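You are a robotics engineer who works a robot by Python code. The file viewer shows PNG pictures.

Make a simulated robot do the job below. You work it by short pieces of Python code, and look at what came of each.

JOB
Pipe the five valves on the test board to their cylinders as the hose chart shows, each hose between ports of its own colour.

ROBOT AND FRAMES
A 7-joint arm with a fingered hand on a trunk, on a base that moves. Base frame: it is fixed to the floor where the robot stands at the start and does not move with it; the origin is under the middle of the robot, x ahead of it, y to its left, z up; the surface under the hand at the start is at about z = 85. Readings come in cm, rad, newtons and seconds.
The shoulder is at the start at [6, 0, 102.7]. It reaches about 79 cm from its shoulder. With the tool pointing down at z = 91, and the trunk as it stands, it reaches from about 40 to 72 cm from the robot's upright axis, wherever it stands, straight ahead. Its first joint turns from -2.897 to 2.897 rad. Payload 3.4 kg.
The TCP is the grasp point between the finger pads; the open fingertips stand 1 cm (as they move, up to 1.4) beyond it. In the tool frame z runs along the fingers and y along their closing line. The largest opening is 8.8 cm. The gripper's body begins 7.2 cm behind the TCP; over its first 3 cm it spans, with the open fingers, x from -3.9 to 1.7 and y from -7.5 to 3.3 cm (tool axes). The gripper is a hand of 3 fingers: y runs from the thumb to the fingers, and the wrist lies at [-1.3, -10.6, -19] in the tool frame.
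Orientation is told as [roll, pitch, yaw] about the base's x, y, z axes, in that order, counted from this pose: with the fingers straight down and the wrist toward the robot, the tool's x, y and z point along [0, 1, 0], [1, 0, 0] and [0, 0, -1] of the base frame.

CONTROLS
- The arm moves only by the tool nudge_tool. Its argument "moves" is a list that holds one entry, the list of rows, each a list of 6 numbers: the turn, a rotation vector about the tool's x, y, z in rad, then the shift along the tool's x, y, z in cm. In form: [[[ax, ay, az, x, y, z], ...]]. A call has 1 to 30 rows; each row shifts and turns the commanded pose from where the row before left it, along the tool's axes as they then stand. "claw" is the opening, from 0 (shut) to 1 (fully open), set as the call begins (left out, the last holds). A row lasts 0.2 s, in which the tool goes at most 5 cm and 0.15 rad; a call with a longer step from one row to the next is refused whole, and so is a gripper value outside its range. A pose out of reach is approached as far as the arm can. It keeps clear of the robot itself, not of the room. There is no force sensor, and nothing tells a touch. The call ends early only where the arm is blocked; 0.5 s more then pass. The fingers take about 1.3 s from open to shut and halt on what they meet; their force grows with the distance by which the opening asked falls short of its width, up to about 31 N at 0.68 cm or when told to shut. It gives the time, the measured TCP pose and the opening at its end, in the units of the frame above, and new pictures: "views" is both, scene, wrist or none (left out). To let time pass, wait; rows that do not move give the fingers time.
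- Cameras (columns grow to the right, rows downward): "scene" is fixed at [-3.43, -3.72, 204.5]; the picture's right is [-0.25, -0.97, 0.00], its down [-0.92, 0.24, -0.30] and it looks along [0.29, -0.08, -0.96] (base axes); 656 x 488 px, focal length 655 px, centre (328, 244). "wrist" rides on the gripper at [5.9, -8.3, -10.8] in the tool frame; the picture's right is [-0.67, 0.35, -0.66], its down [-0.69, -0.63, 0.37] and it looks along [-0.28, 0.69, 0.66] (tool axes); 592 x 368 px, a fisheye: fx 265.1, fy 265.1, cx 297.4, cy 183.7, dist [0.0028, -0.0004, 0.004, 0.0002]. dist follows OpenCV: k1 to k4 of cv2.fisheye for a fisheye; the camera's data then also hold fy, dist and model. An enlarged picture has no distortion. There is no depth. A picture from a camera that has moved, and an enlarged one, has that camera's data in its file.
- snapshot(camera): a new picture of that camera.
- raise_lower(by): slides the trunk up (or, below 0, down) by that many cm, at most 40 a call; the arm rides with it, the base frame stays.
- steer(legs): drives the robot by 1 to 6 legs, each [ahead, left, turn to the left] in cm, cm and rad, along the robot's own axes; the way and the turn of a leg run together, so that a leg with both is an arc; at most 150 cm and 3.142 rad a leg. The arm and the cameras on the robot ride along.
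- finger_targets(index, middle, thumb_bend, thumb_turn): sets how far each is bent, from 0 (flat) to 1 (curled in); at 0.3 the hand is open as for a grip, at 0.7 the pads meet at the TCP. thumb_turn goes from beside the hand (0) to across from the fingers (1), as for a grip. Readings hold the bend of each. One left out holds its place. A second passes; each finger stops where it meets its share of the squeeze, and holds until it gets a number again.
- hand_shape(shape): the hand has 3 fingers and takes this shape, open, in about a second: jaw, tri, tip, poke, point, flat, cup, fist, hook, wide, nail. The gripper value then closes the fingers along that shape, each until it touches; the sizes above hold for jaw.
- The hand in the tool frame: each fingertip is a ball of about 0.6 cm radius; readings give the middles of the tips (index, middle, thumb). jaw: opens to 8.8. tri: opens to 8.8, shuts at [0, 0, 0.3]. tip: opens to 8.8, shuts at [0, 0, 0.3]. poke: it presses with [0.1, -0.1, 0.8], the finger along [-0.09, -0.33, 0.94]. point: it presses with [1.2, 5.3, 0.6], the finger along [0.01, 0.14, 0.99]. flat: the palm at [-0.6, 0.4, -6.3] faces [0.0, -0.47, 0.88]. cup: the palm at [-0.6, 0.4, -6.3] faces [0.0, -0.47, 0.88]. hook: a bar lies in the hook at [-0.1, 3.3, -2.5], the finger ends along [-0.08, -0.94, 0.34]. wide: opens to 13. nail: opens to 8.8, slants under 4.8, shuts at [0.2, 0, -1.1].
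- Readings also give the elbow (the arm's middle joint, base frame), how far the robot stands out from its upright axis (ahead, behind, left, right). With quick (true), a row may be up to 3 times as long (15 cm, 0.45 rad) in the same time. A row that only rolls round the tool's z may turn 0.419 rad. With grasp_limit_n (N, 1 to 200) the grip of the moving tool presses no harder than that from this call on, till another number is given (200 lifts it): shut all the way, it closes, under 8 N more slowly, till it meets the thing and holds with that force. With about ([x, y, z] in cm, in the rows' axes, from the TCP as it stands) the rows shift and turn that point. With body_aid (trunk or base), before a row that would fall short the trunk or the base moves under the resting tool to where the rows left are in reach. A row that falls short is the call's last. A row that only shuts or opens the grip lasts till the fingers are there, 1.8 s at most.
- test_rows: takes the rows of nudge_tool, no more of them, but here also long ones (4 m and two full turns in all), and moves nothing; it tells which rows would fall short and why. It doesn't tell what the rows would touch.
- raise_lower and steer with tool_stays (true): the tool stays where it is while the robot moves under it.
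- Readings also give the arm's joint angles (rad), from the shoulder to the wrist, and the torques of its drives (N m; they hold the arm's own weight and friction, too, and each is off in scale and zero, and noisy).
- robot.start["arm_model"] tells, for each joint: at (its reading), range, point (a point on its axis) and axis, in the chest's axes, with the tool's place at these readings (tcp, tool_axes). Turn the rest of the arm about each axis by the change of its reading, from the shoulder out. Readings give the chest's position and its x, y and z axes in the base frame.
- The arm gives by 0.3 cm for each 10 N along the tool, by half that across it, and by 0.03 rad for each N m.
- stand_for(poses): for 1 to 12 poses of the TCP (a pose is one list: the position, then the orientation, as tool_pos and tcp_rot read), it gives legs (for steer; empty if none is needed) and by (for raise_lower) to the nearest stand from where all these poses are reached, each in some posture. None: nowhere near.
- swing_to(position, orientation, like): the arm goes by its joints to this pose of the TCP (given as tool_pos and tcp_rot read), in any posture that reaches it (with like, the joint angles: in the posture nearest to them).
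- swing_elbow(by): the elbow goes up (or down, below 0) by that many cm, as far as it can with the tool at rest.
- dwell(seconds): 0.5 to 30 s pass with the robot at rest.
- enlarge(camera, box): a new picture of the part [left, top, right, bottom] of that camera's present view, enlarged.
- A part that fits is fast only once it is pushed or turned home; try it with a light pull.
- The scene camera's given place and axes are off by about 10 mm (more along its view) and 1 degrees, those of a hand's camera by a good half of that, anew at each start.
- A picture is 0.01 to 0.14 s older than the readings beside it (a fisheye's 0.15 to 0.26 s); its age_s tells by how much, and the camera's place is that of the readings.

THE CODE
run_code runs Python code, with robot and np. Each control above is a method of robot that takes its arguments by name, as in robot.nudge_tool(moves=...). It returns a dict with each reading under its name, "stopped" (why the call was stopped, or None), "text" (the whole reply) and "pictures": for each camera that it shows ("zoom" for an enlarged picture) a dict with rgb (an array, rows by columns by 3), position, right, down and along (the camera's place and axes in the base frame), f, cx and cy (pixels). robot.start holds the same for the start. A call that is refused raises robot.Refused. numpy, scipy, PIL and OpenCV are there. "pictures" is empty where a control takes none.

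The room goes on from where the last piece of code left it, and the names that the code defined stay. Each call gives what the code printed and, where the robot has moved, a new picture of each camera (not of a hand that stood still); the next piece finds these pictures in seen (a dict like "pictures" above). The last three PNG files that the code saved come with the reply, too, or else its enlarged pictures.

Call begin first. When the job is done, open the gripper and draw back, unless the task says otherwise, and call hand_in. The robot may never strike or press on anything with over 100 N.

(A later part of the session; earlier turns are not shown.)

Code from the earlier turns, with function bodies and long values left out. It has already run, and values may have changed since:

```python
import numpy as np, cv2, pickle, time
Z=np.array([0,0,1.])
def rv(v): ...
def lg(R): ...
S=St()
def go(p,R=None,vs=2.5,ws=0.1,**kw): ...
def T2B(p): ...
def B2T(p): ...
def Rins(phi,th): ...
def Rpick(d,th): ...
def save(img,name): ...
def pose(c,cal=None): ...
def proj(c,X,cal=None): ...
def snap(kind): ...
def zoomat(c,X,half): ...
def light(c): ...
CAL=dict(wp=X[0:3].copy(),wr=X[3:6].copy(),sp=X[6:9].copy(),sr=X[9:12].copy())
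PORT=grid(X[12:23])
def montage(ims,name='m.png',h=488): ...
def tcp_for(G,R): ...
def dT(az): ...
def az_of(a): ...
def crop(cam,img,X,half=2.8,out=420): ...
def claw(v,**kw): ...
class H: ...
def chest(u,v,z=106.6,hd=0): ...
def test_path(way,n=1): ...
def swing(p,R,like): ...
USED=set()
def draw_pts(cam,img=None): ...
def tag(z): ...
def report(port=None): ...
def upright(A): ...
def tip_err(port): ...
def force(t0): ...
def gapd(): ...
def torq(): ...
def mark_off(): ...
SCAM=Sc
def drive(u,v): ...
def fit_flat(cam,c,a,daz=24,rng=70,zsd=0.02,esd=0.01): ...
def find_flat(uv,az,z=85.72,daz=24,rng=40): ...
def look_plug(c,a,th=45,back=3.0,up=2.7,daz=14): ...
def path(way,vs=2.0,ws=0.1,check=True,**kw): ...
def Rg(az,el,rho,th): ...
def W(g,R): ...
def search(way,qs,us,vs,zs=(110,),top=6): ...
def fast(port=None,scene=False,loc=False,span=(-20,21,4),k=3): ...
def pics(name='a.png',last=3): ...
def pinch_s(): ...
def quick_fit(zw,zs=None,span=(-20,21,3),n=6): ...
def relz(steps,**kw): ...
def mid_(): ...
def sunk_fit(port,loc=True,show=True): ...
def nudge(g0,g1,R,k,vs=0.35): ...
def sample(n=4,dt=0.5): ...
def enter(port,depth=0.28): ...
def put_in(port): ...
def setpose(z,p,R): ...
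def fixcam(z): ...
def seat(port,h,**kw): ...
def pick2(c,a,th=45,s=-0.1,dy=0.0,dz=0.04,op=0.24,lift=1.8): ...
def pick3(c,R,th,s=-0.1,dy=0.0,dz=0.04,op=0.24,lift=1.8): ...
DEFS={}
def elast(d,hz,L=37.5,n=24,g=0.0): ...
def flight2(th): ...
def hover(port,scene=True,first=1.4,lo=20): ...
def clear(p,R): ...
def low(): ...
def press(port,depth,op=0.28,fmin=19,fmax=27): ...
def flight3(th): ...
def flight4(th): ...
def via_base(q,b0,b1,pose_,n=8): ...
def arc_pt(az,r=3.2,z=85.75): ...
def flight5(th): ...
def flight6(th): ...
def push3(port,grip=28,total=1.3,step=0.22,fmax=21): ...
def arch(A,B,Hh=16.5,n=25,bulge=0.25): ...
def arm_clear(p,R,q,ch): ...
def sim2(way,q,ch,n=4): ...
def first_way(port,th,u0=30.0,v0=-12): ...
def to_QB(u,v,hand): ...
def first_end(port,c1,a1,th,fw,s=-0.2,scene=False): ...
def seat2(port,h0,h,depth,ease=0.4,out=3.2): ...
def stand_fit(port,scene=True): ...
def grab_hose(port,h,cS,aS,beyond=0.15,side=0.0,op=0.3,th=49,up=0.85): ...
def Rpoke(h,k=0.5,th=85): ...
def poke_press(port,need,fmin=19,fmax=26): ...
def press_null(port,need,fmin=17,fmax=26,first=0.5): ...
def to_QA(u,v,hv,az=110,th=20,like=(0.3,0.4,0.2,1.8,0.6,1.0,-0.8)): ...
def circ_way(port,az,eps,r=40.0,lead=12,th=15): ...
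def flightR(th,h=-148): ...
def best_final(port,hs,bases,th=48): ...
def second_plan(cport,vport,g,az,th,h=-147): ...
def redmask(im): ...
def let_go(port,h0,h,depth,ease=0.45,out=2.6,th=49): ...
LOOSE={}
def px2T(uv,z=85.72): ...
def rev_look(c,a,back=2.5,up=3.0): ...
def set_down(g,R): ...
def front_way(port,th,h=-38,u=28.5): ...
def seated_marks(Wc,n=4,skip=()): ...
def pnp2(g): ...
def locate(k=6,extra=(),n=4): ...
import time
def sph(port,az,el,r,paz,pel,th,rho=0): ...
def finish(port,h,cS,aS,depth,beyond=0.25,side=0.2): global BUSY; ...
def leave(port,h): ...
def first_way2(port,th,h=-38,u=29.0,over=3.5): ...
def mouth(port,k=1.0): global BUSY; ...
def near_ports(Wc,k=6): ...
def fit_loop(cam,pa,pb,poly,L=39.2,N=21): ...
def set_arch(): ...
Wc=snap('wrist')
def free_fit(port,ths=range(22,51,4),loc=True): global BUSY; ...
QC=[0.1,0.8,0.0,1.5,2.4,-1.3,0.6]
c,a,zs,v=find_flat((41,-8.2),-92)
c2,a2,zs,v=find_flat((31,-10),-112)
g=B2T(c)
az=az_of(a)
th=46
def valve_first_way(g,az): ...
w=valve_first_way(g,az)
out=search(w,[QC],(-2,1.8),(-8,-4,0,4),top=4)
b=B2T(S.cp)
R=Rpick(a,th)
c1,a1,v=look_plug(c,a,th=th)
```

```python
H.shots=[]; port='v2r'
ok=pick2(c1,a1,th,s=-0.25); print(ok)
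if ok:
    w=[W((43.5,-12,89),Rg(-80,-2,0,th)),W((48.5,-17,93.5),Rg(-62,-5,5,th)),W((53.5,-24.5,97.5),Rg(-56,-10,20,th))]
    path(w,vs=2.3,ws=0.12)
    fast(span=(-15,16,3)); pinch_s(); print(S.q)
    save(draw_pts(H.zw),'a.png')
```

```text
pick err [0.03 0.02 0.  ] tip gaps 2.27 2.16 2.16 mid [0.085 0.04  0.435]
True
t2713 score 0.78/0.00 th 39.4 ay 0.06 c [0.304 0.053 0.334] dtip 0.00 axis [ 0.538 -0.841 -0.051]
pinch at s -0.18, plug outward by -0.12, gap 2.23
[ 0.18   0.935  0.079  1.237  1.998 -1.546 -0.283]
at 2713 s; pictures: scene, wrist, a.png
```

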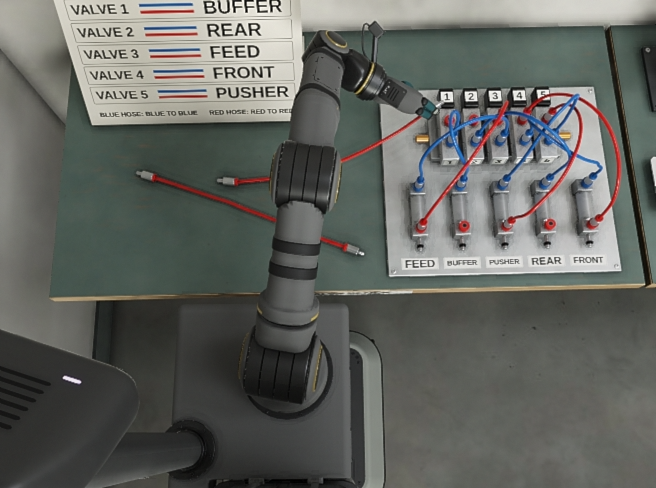

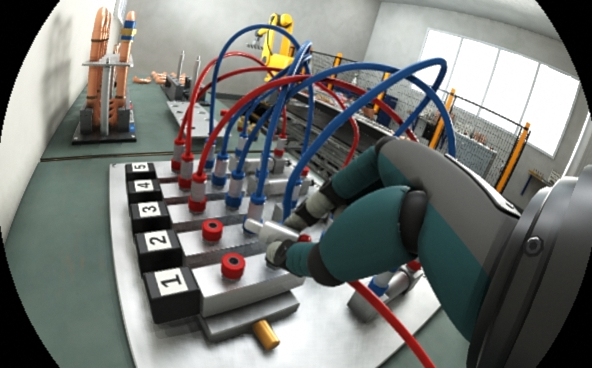

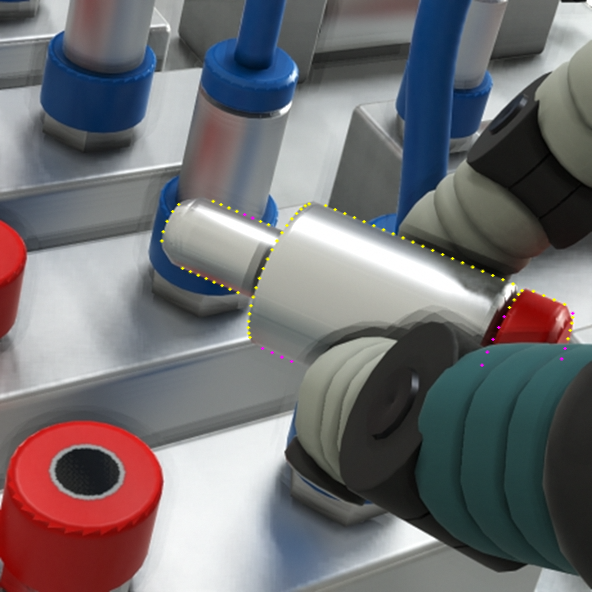

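```python
w=[W((55.8,-32,99),Rg(-42,-18,55,43)),W((55.5,-33.5,98),Rg(-42,-52,86,44)),W((54.6,-33.4,96.2),Rins(-131,47))]
sim2([(S.p,S.R)]+w,S.q,(S.cp,None))
if test_path(w):
    path(w[:2],vs=2.0,ws=0.12,check=False)
    H.good=(np.zeros(3),np.eye(3))
    fast(port,loc=True,span=(-12,19,3),k=4); pinch_s(); print(S.q)
    montage([draw_pts(H.zw),zoomat(SCAM,T2B((52,-22,95)),90)['rgb']],'a.png',450)
```

```text
[ 53.5 -24.3  97.8] q [ 0.18  0.94  0.08  1.24  2.   -1.55 -0.28] err 0.00 fore 9.0 hand 3.3 chart 1.6
[ 55.8 -31.8  99.2] q [ 0.15  1.06 -0.12  1.23  1.6  -1.42 -0.71] err 0.00 fore 9.0 hand 2.1 chart 5.2
[ 55.5 -33.3  98.2] q [ 0.15  0.91 -0.19  1.48  1.38 -1.09 -1.27] err 0.00 fore 8.6 hand 2.9 chart 9.0
[ 54.7 -33.3  96.4] q [ 0.43  0.86  0.09  1.27  1.89 -0.9  -2.31] err 0.00 fore 6.8 hand 2.6 chart 9.0
  pnp v1r:0.1 v2r:0.3 v3b:0.8 true-read [ 0.19 -0.01  0.07]
t2717 score 0.74/0.00 th 50.8 ay 0.11 c [0.268 0.097 0.457] dtip 0.00 axis [ 0.424 -0.548 -0.721] tip-port [ 2.607 -1.463  4.034]
   hole shift None gap 2.23
pinch at s -0.24, plug outward by -0.05, gap 2.23
[ 0.178  0.909 -0.152  1.482  1.358 -1.1   -1.269]
at 2718 s; pictures: scene, wrist, a.png
```

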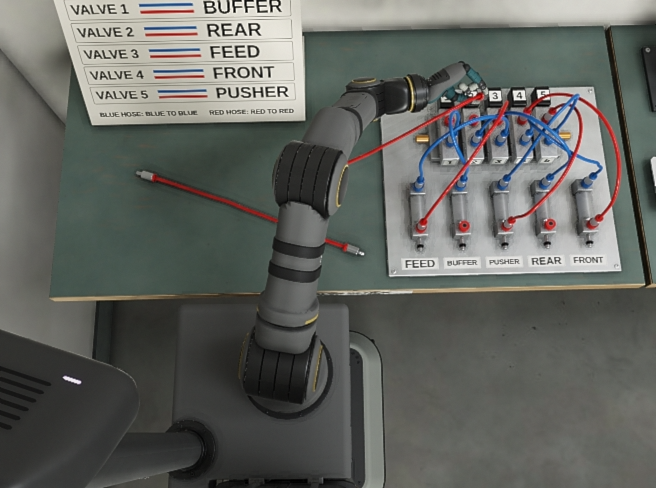

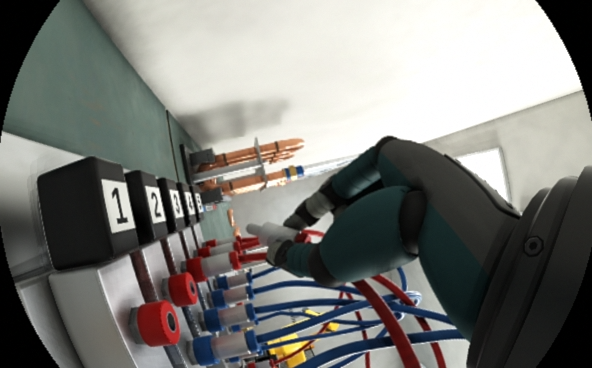

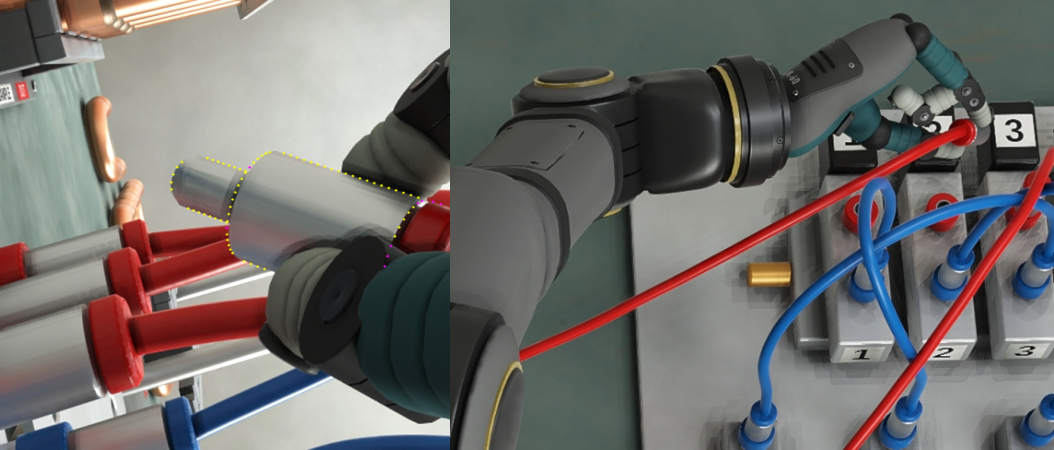

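```python
relz([(Z*1.0-tip_err(port),upright(H.A),0.9)],ws=0.11)
fast(port,loc=True,span=(-15,13,3),k=4); pinch_s(); print(S.q,az_of(S.R[:,2]))
montage([draw_pts(H.zw),zoomat(SCAM,PORT[port]+Z*2,35)['rgb']],'a.png',450)
```

```text
pnp v2r:0.3 v1r:0.2 v1b:0.6 v2b:0.6 true-read [0.03 0.17 0.02]
t2724 score 0.68/0.00 th 69.2 ay 0.05 c [0.082 0.076 0.511] dtip 0.00 axis [-0.263 -0.168 -0.95 ] tip-port [-0.847 -0.419  1.213]
   hole shift [-3.654  0.766] gap 2.17
pinch at s -0.17, plug outward by -0.02, gap 2.17
[ 0.494  0.941  0.178  1.087  2.049 -1.044 -2.447] -144.84203880939836
at 2725 s; pictures: scene, wrist, a.png
```

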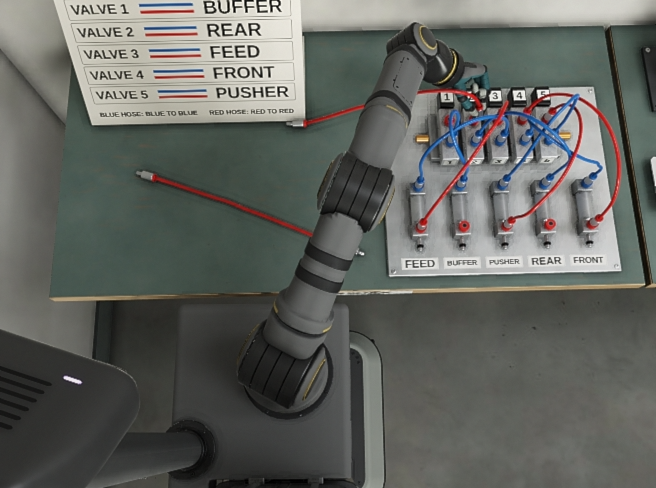

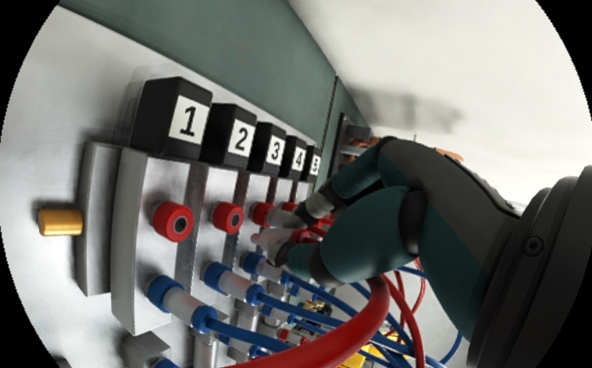

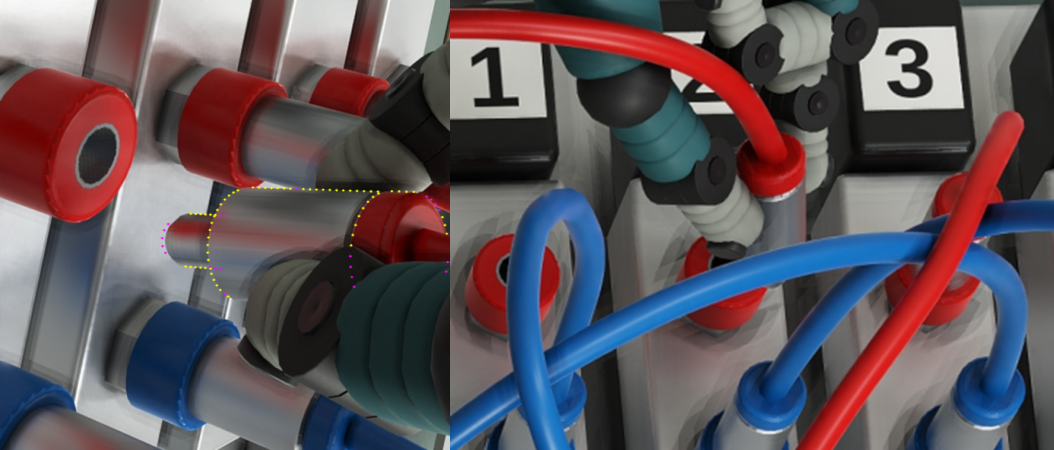

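```python
w=lg(rv(Z*np.radians(-10))@rv(upright(H.A)))
relz([(Z*0.9-tip_err(port),w,0.7)],ws=0.1)
fast(port,loc=True,span=(-15,13,3),k=4); pinch_s(); print(S.q,az_of(S.R[:,2]))
montage([draw_pts(H.zw),zoomat(SCAM,PORT[port]+Z*2,35)['rgb']],'a.png',450)
```

```text
pnp v1r:0.2 v1b:0.9 v2b:0.8 true-read [-0.03  0.19 -0.01]
t2730 score 0.69/0.00 th 73.9 ay 0.07 c [0.058 0.06  0.591] dtip -0.00 axis [-0.058 -0.056 -0.997] tip-port [-0.233 -0.156  0.856]
   hole shift None gap 2.17
pinch at s -0.23, plug outward by 0.01, gap 2.17
[ 0.607  0.86   0.236  1.169  2.173 -0.92  -2.258] -153.49710600109893
at 2732 s; pictures: scene, wrist, a.png
```

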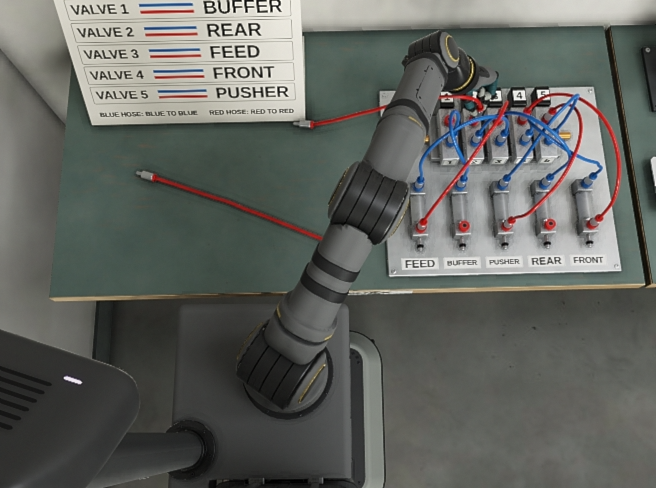

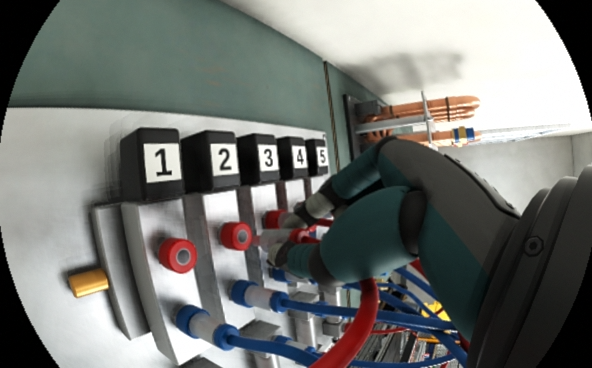

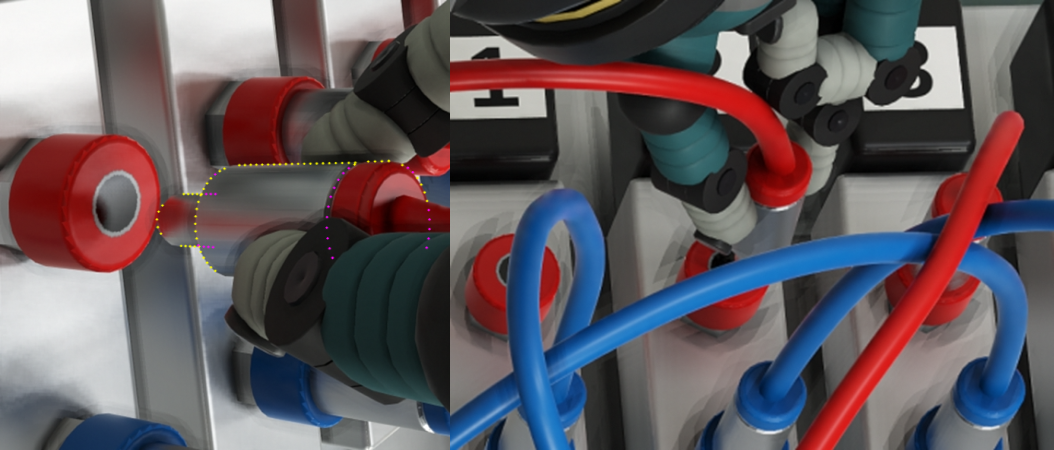

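```python
relz([(Z*0.35-tip_err(port),upright(H.A),0.45)],ws=0.1)
fast(port,loc=True,span=(-6,7,3),k=4); pinch_s()
pics(last=1)
```

```text
pnp v2r:0.4 v1r:0.4 v1b:1.0 true-read [0.12 0.32 0.31]
t2736 score 0.69/0.00 th 75.7 ay 0.07 c [0.022 0.067 0.615] dtip 0.00 axis [-0.024 -0.044 -0.999] tip-port [ 0.019 -0.002  0.534]
   hole shift [-1.378  0.506] gap 2.17
pinch at s -0.25, plug outward by 0.04, gap 2.17
at 2737 s; pictures: scene, wrist, a.png
```

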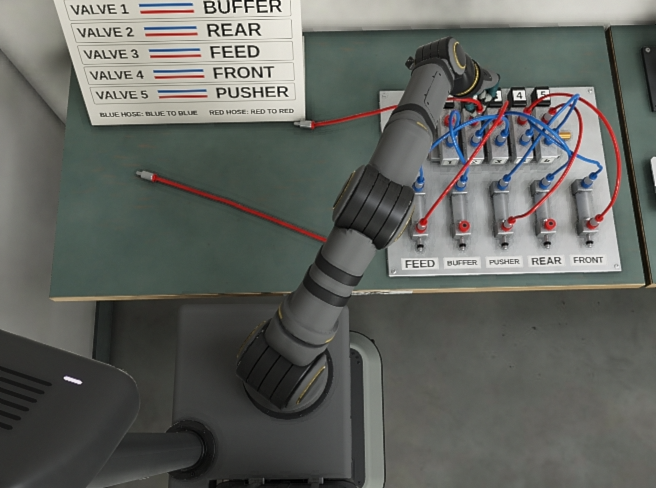

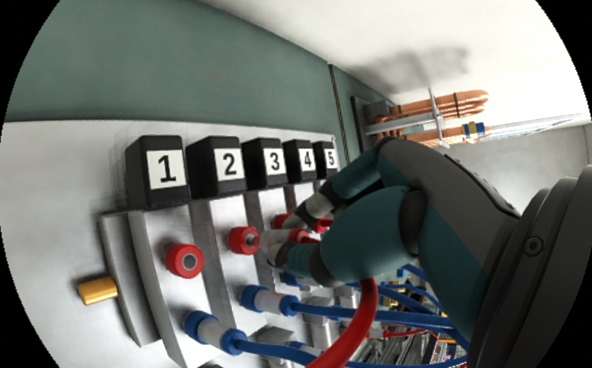

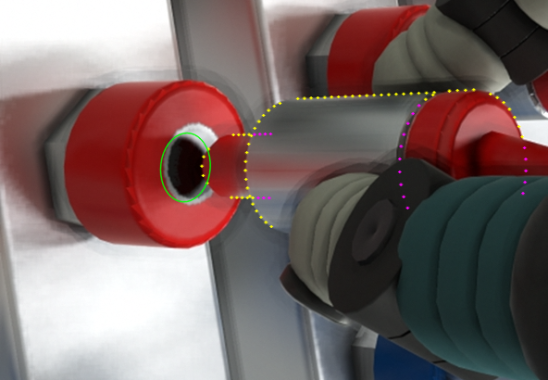

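```python
from scipy.ndimage import map_coordinates
def ring_fit(z,P,r0=0.47):
    f=cv2.GaussianBlur(z['rgb'].astype(np.float32),(0,0),0.8); red=(f[...,0]-np.maximum(f[...,1],f[...,2]))/(f[...,0]+25)
    t=np.linspace(0,2*np.pi,72,endpoint=False); E=np.c_[np.cos(t),np.sin(t),0*t]; m0=proj(z,P); U=proj(z,P+E*r0); U1=proj(z,P+E*(r0+0.01))
    T=np.roll(U,-1,0)-np.roll(U,1,0); N=np.c_[T[:,1],-T[:,0]]; N/=np.linalg.norm(N,axis=1)[:,None]; N*=np.sign(((U-m0)*N).sum(1))[:,None]
    smp=lambda X:map_coordinates(red,[X[...,1]-0.5,X[...,0]-0.5],order=1,mode='nearest')
    gx=np.arange(-36,37,2.); G=np.stack(np.meshgrid(gx,gx),-1).reshape(-1,1,2)
    sc=(np.clip(smp(G+U+4*N),0,0.45)-np.clip(smp(G+U-4*N),0,0.45)).mean(1); du=G[sc.argmax(),0].copy(); dr=0; k=((U1-U)*N).sum(1)/0.01
    for L in (7,4):
        s=np.arange(-L,L+0.1,0.5); V=smp((U+du+N*(k*dr)[:,None])[:,None]+N[:,None]*s[None,:,None]); g=np.maximum(np.diff(V,axis=1),0)**2
        d=(g*(s[1:]-0.25)).sum(1)/(g.sum(1)+1e-9); w0=((V[:,-1]-V[:,0])>0.2)*1.0; J=np.c_[N,k]; x=np.zeros(3)
        for it in range(4):
            w=w0/(1+((d-J@x)/1.0)**2); x=np.linalg.solve(J.T@(J*w[:,None])+np.diag([1e-3,1e-3,2e3]),J.T@(w*d))
        du=du+x[:2]; dr+=x[2]
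    return m0+du,r0+dr,float((w0*(np.abs(d-J@x)<1.3)).mean())
def scan_ports(kind,names=None,half=None):
    c=snap(kind); Hh,Wd=c['rgb'].shape[:2]; got={}
    for n in names:
        u=proj(c,PORT[n])
        if n in USED or not(10<u[0]<Wd-10 and 10<u[1]<Hh-10): continue
        try: z=zoomat(c,PORT[n],half or 48)
        except robot.Refused: continue
        mu,r,q=ring_fit(z,PORT[n]); H.rings[n]=(round(r,3),round(q,2))
        if q>0.55: got[n]=(light(z),mu,r)
    return got
H.rings={}
locate(k=4,extra=[port]); print(H.rings); mark_off(); H.dR=H.R@S.R.T
free_fit(port,ths=range(70,84,3),loc=False); pics(last=1)
```

```text
pnp v2r:0.2 v1r:0.3 v1b:0.7 true-read [0.09 0.21 0.13]
{'v2r': (np.float64(0.452), 0.79), 'v1r': (np.float64(0.449), 1.0)}
t2736 score 0.68/0.00 th 74.9 ay 0.05 c [0.003 0.062 0.63 ] dtip 0.00 axis [-0.03  -0.005 -1.   ] tip-port [-0.059 -0.022  0.336]
pinch at s -0.26, plug outward by 0.07, gap 2.17
at 2741 s; pictures: a.png
```

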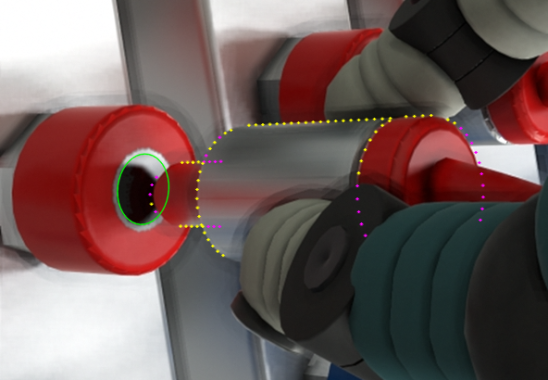

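```python
H.t0=torq(); BUSY={port}
relz([(T2B([0.09,0.04,-0.1]),np.zeros(3),0.15),(-Z*0.58,np.zeros(3),0.15)]); F=force(H.t0); print('force',np.round(F,1),gapd(),S.tips[[0,2]].ravel())
save(zoomat(Wc,PORT[port]+Z*1.2,46)['rgb'],'a.png')
```

```text
force [ 0.8 -0.4 -0.8] 0.8093207028119322 [ 0.28  0.18  0.02 -0.35 -0.32  0.11]
at 2747 s; pictures: scene, wrist, a.png
```

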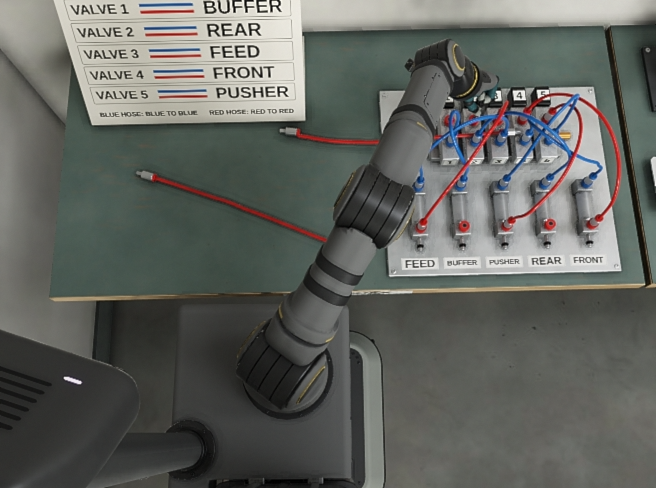

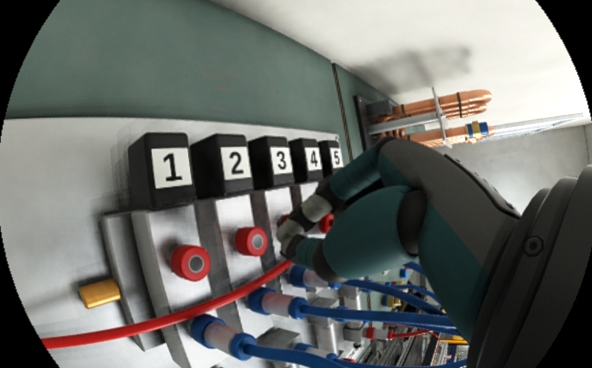

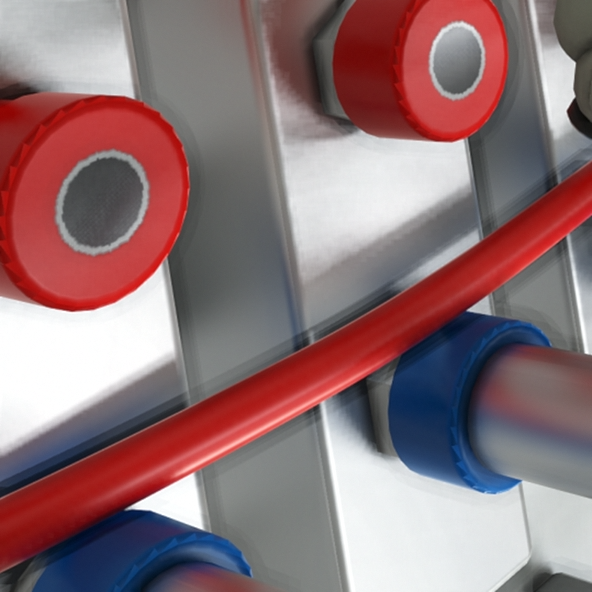

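```python
BUSY=set()
claw(0.2,grasp_limit_n=200)
go(S.p+dT(30)*3+Z*4,S.R,vs=1.0)
Wc=snap('wrist'); montage([zoomat(Wc,T2B((52.3,-38,91.5)),60)['rgb'],zoomat(SCAM,T2B((52.3,-37,91.5)),40)['rgb']],'a.png',560)
```

```text
at 2750 s; pictures: scene, wrist, a.png
```

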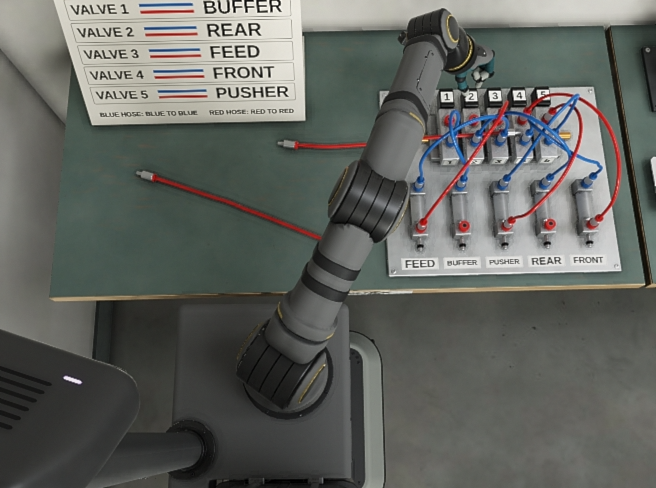

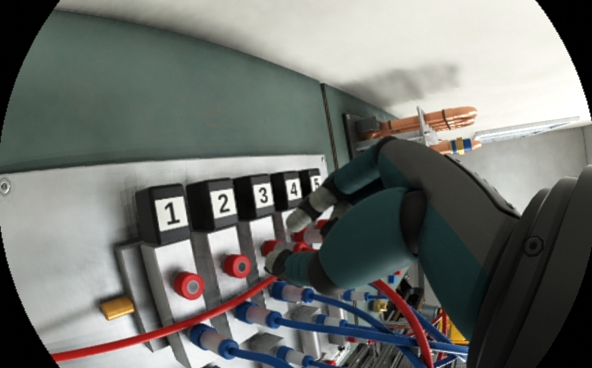

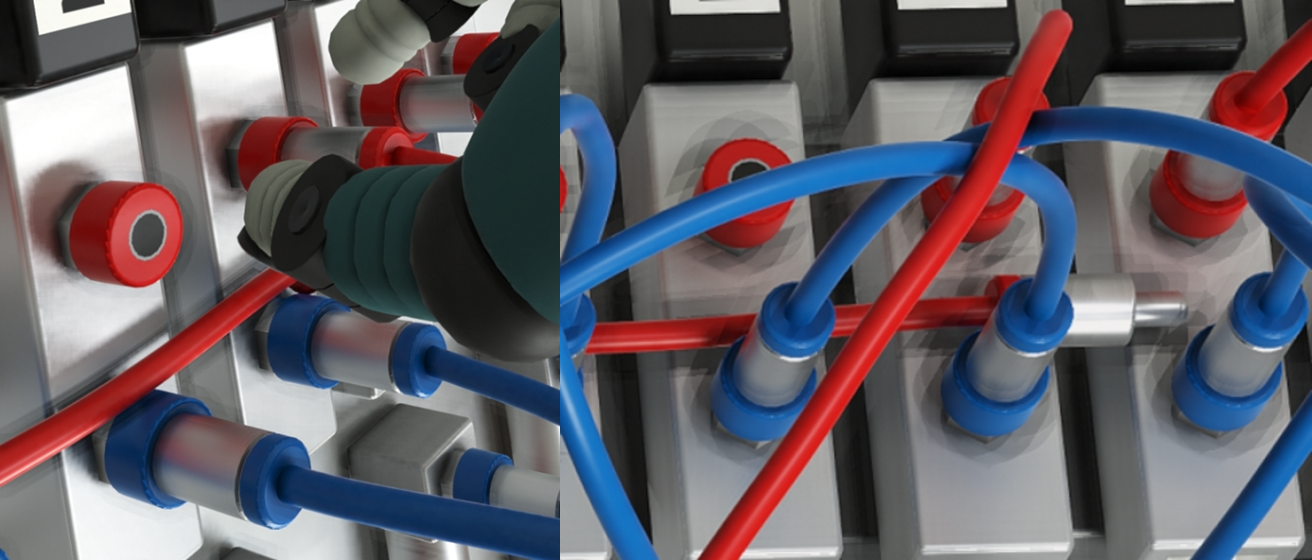

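```python
def pnp3(g,sp=0.1,sr=0.004):
    """landmark fit around the last good offset"""
    def cjof(d):
        cj=dict(CAL); cj['wp']=CAL['wp']+d[:3]; cj['wr']=CAL['wr']+d[3:]; return cj
    def f(d):
        cj=cjof(d); return np.r_[np.array([(proj(v[0],v[2],cj)-v[1])/v[3] for v in g.values()]).ravel(),d[:3]/sp,d[3:]/sr]
    x=np.zeros(6)
    for it in range(2):
        r=f(x); J=np.array([(f(x+1e-4*e)-r)/1e-4 for e in np.eye(6)]).T; x=x-np.linalg.lstsq(J,r,rcond=None)[0]
    cj=cjof(x); c=list(g.values())[0][0]; o0,M0=pose(c); o1,M1=pose(c,cj); dR=M1@M0.T
    return o1+dR@(c['p']-o0),dR@c['R'],np.linalg.norm(f(x)[:-6].reshape(-1,2),axis=1)
def quick(port,others=(),span=(-9,10,3),n=4):
    """pictures first, then one short computation"""
    H.col=port[-1]; c0=setpose(Wlast,S.p,S.R); t=time.time()
    z=zoomat(c0,S.p+S.R@(H.c+1.1*H.a),46); zs={m:zoomat(c0,PORT[m],48) for m in others}; H.t=S.r['time_s']; t1=time.time()
    p,R=z['p']+H.good[0],H.good[1]@z['R']; g={}
    for m,zz in [(port,z)]+list(zs.items()):
        zz=setpose(zz,p,R); mu,r,q=ring_fit(zz,PORT[m],0.45)
        if q>0.55: g[m]=(zz,mu,PORT[m],0.6)
    if g: H.p,H.R,res=pnp3(g)
    else: H.p,H.R,res=p,R,[]
    H.cj=CAL; mark_off(); H.dR=H.R@S.R.T; zw=tag(fixcam(z)); H.zw,H.zs=zw,None; H.port=port
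    quick_fit(zw,None,span,n=n); report(port); H.shots.append((zw,None,port,H.C.copy()))
    print('   rings',list(g),np.round(res,1),'true-read',np.round(B2T(H.p-z['p']),2),'gap %.2f'%gapd(),'real %.1f+%.1f s'%(t1-t,time.time()-t1)); pinch_s()
Wlast=snap('wrist')
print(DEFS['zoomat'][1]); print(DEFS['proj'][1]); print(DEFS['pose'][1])
go(S.p+Z*10+dT(40)*2,S.R,vs=2)
w=[W((56,-22,120),Rg(30,-45,0,49))]; sim2([(S.p,S.R)]+w,S.q,(S.cp,None)); path(w,vs=2.5,ws=0.12)
```

```text
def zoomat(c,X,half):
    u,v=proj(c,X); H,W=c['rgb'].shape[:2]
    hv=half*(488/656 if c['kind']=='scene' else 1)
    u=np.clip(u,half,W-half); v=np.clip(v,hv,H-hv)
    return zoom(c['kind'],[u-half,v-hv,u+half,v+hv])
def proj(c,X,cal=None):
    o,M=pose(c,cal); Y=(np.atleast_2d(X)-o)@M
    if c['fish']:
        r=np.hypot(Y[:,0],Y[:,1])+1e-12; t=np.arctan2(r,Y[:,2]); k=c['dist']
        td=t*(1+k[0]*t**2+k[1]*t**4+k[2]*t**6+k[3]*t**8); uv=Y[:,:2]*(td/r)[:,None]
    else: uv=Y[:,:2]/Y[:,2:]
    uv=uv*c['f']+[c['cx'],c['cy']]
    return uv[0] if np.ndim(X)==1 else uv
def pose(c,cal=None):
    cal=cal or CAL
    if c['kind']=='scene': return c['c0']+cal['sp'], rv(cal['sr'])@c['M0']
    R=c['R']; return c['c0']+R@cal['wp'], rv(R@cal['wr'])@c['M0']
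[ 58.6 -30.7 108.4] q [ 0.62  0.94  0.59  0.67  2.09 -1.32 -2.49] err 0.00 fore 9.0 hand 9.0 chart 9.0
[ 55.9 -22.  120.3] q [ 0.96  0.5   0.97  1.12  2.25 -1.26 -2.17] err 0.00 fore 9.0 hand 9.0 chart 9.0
at 2753 s; pictures: scene, wrist
```

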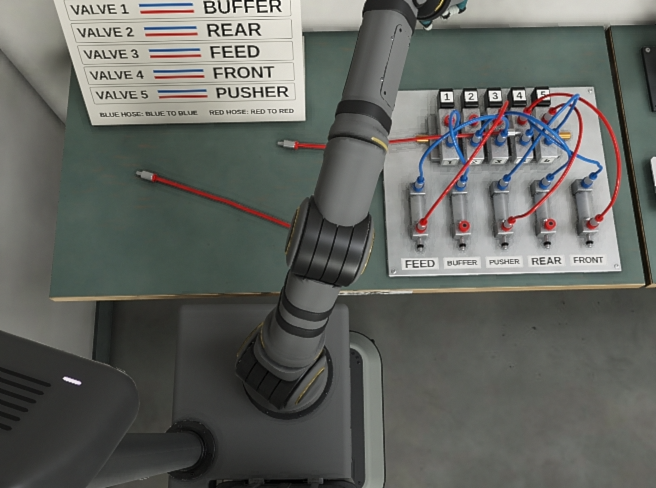

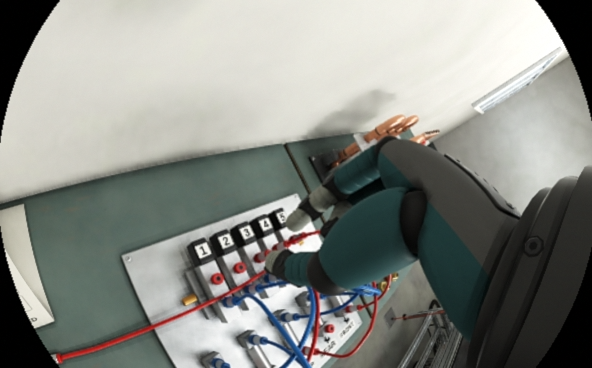

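```python
import inspect
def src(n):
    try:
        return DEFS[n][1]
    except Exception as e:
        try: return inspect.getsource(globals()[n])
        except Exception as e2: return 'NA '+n
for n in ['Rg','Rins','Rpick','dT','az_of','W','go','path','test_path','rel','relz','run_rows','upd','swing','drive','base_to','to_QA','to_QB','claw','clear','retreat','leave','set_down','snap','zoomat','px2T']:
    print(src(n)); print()
```

```text
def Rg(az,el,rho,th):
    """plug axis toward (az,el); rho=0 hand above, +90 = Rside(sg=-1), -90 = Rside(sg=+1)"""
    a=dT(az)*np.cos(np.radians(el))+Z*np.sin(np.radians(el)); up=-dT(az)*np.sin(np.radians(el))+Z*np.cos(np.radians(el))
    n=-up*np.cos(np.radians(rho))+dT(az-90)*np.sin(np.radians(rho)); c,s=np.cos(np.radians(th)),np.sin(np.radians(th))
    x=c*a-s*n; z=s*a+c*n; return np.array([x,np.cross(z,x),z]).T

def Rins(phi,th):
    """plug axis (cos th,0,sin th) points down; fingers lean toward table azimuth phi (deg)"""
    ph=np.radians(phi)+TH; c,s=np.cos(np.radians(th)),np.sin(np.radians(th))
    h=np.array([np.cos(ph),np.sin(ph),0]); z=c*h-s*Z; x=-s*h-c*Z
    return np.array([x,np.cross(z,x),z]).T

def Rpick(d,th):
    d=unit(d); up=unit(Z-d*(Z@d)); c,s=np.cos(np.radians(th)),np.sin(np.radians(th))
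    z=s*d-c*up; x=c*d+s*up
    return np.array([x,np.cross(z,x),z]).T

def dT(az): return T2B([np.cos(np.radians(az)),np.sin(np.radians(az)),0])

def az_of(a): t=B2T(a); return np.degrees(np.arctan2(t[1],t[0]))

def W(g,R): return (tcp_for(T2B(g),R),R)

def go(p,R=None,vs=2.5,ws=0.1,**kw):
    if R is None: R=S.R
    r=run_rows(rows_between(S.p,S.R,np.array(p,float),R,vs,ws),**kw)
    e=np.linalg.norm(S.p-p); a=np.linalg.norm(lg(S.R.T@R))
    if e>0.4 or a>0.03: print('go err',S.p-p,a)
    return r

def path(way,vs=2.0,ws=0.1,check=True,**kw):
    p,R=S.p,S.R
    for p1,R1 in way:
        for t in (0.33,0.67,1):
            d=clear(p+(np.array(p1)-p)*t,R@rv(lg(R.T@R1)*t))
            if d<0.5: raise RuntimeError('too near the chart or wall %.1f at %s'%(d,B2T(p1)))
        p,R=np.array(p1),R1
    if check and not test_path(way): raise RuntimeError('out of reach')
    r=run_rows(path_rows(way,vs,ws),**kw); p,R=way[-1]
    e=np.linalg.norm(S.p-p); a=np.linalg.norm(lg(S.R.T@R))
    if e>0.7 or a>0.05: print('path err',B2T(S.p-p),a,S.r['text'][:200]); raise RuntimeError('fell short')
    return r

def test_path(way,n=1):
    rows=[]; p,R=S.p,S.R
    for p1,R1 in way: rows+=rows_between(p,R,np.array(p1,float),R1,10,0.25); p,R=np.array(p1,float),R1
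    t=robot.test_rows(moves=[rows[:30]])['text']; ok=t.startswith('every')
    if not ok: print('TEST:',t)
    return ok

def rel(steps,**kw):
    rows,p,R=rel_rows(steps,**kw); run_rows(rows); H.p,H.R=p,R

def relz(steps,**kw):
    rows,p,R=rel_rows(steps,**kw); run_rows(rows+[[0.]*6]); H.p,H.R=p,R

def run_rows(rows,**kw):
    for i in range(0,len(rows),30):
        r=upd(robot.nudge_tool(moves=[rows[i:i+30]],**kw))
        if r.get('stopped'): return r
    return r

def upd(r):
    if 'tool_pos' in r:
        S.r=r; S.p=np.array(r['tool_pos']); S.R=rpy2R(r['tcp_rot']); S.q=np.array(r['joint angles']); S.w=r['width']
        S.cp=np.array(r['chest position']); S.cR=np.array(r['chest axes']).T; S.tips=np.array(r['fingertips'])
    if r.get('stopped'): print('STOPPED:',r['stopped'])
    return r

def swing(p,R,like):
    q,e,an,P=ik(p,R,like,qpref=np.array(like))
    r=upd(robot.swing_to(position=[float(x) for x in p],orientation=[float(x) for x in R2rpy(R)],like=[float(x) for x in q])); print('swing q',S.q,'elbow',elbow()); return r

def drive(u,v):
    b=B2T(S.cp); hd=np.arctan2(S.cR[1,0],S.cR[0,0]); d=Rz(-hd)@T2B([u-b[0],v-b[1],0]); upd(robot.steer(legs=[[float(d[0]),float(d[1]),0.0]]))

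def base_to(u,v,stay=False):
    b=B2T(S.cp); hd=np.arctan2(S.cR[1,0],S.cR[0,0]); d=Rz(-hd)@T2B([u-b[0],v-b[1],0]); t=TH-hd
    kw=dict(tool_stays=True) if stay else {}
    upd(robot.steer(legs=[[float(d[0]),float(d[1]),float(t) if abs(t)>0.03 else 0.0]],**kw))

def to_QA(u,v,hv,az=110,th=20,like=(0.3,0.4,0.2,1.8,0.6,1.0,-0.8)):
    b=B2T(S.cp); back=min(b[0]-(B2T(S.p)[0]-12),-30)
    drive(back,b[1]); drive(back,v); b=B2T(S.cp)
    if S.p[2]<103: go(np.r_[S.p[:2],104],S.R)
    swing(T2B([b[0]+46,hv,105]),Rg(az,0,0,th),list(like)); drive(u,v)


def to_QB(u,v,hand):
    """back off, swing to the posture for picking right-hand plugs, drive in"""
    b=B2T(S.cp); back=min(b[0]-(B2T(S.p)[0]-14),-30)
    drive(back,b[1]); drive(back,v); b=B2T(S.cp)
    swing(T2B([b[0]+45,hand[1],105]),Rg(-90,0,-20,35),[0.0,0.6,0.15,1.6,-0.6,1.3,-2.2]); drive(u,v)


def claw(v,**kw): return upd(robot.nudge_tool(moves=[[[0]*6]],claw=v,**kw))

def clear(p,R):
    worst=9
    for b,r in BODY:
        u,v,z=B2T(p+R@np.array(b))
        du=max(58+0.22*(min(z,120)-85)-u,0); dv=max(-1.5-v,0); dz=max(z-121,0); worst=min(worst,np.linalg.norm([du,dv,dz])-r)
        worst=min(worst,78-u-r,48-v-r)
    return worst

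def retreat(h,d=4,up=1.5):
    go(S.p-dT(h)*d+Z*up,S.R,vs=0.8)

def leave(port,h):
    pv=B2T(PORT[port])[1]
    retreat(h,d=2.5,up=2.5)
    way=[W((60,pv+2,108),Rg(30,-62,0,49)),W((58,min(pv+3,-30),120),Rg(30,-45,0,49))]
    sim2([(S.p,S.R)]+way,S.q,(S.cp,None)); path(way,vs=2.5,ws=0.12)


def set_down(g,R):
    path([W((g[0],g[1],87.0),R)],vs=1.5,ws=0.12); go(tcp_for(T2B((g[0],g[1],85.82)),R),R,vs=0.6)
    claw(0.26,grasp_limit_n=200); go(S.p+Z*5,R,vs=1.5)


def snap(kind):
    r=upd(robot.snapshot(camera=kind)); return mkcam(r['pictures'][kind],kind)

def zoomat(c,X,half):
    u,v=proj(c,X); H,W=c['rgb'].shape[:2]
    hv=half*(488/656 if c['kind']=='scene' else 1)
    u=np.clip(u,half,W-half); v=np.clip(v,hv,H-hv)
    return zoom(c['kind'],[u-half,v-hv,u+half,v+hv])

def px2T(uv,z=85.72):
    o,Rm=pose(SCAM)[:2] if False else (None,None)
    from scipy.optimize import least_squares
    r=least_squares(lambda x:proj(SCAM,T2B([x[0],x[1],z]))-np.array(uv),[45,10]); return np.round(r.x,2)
at 2753 s; pictures: none, as the robot has not moved
```

```python
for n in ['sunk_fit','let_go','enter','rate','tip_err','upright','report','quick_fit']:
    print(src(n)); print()
SC=snap('scene'); save(cv2.resize(SC['rgb'],None,fx=2,fy=2,interpolation=cv2.INTER_CUBIC),'a.png')
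print(B2T(S.p),S.q,B2T(S.cp))
```

```text
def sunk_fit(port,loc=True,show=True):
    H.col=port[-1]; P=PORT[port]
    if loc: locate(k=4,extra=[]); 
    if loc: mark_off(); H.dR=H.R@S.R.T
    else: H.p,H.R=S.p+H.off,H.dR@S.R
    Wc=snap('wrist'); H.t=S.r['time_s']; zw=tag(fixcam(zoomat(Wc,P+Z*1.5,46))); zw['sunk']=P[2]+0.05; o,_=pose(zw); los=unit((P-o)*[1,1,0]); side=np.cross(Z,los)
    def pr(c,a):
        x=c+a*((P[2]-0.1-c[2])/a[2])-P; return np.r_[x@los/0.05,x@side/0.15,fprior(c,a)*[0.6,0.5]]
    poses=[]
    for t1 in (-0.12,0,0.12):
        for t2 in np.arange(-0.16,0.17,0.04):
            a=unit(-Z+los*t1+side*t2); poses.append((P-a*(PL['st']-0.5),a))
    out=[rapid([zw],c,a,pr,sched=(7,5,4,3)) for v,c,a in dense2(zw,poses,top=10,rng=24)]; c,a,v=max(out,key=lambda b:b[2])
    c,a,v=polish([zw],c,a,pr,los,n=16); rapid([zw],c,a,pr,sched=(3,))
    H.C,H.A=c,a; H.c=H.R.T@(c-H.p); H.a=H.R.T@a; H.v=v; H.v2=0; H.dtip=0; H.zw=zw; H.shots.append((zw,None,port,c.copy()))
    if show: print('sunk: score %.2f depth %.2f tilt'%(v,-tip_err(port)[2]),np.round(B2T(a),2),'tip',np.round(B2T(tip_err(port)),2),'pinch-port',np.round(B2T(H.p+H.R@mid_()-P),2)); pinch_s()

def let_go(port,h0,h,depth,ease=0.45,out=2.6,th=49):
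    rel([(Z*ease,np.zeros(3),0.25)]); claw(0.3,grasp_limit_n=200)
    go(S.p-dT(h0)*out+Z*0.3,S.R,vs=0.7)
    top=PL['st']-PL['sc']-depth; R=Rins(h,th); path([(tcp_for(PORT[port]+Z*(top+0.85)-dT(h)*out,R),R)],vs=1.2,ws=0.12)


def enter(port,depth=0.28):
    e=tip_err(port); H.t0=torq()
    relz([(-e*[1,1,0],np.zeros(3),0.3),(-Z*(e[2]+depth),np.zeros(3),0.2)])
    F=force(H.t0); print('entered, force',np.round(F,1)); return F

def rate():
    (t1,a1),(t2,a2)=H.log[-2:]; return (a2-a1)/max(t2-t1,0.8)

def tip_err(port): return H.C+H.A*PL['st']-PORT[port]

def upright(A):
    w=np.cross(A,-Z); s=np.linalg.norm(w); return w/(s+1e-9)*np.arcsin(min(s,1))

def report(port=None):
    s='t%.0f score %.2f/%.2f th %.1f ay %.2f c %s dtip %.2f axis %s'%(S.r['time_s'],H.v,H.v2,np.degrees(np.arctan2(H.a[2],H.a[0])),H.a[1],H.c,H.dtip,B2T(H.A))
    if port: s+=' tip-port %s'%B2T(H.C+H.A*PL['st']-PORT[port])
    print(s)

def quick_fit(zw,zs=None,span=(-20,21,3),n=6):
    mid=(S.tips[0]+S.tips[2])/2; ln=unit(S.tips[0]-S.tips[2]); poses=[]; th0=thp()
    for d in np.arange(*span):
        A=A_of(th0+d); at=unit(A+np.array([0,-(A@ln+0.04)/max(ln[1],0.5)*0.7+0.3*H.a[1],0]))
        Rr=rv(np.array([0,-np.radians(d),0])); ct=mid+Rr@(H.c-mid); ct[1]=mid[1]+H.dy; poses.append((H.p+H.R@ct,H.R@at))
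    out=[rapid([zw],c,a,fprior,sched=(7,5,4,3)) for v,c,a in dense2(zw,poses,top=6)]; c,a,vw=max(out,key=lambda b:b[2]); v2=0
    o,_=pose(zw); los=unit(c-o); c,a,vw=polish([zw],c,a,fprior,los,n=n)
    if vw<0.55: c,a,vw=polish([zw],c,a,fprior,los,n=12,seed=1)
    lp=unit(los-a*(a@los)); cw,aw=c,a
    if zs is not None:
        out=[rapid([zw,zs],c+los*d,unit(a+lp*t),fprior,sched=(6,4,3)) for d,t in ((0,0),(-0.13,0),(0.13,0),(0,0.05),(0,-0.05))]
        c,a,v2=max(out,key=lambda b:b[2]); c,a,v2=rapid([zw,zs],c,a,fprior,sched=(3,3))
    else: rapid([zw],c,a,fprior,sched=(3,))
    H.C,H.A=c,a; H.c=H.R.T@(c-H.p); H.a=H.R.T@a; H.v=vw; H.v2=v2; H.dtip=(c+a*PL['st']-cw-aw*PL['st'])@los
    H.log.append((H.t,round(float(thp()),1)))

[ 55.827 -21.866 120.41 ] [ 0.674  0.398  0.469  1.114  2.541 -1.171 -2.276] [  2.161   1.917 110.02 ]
at 2753 s; pictures: a.png
```

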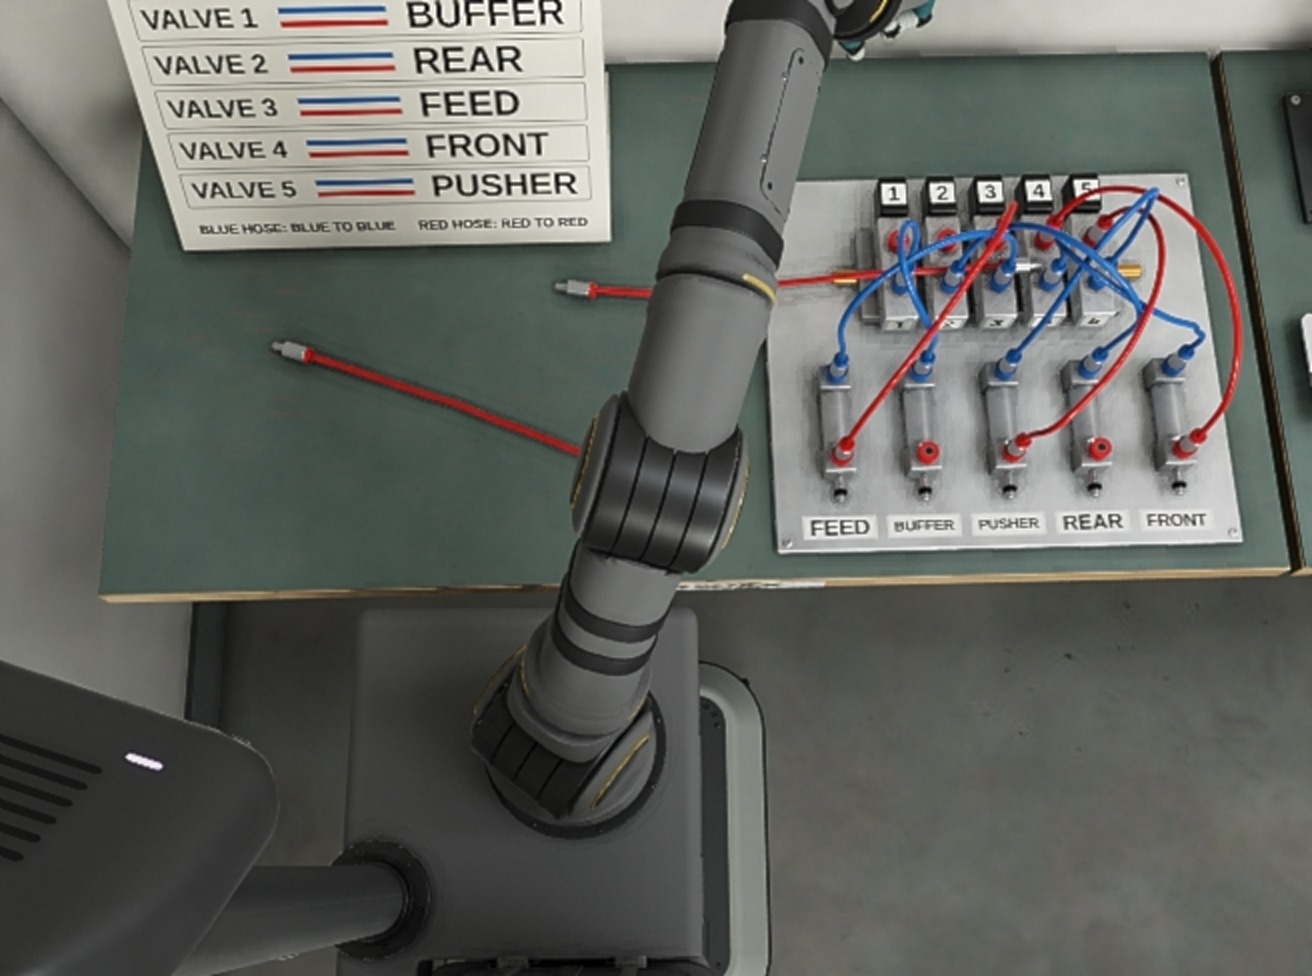

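```python
H.good=(np.zeros(3),np.eye(3)); H.col='r'
to_QA(-3,27,22,az=75,th=30,like=(0.0,0.4,0.2,1.8,0.6,1.0,-0.8))
print(B2T(S.p),B2T(S.cp))
print(px2T((147,176)),px2T((289,144)))
```

```text
swing q [ 0.613 -0.035  0.195  2.229  1.101  0.593 -0.833] elbow [-32.986  25.939 136.61 ]
[ 42.847  21.877 105.01 ] [ -3.219  27.028 110.03 ]
[46.84 29.11] [52.91  1.74]
at 2763 s; pictures: scene, wrist
```

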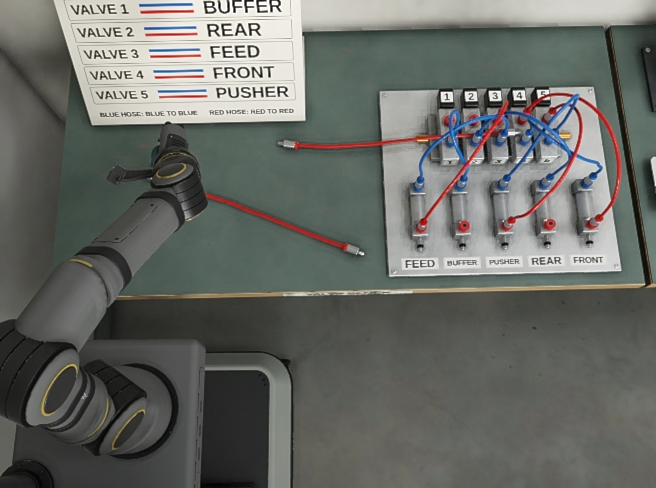

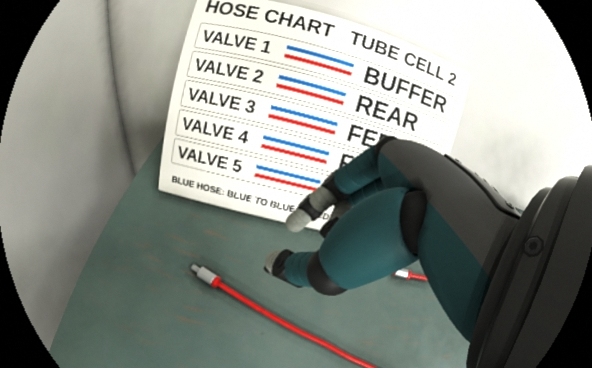

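```python
cD,aD,_,vD=find_flat((52.9,1.8),92); im1=H.find
cR_,aR_,_,_=find_flat((31.1,-10),-112); im2=H.find
c=T2B([46.8,29.1,85.72]); a=dT(70)
z=zoomat(snap('wrist'),c,48); z['tips']=S.tips.copy(); c,a,v=fit_flat(z,c,a,24,rng=90); print(B2T(c),az_of(a),v); im3=crop(z,draw_pts(z),c,4,400)
montage([im1,im2,im3],'a.png',400)
a=dT(az_of(a)); R=Rpick(a,30)
sim2([(S.p,S.R),(tcp_for(c+Z*2.7-3*a,R),R),(tcp_for(c,R),R),W((38,31,87.5),Rg(85,0,0,30)),W((29.5,31,86),Rg(92,0,0,30))],S.q,(S.cp,None))
```

```text
plug [52.823  1.713 85.72 ] az 81.2 score 0.62
plug [31.149 -9.989 85.72 ] az -112.2 score 0.71
[46.961 28.726 85.72 ] 71.21109845656925 0.8562326718905503
[ 42.8  21.9 105. ] q [ 0.61 -0.04  0.2   2.23  1.1   0.59 -0.84] err 0.00 fore 9.0 hand 9.0 chart 9.0
[45.9 25.7 88.6] q [ 0.41  0.49  0.18  2.25  2.32  0.43 -2.05] err 0.00 fore 9.0 hand 9.0 chart 9.0
[46.9 28.6 85.9] q [ 0.12  0.59 -0.02  2.21  2.49  0.51 -2.07] err 0.00 fore 9.0 hand 9.0 chart 8.8
[38.  30.8 87.7] q [ 0.11  0.4  -0.11  2.49  2.18  0.67 -2.05] err 0.00 fore 9.0 hand 9.0 chart 9.0
[29.5 30.8 86.2] q [-0.11  0.4  -0.45  2.57  2.08  0.92 -2.19] err 7.14 fore 9.0 hand 9.0 chart 9.0
at 2763 s; pictures: a.png
```

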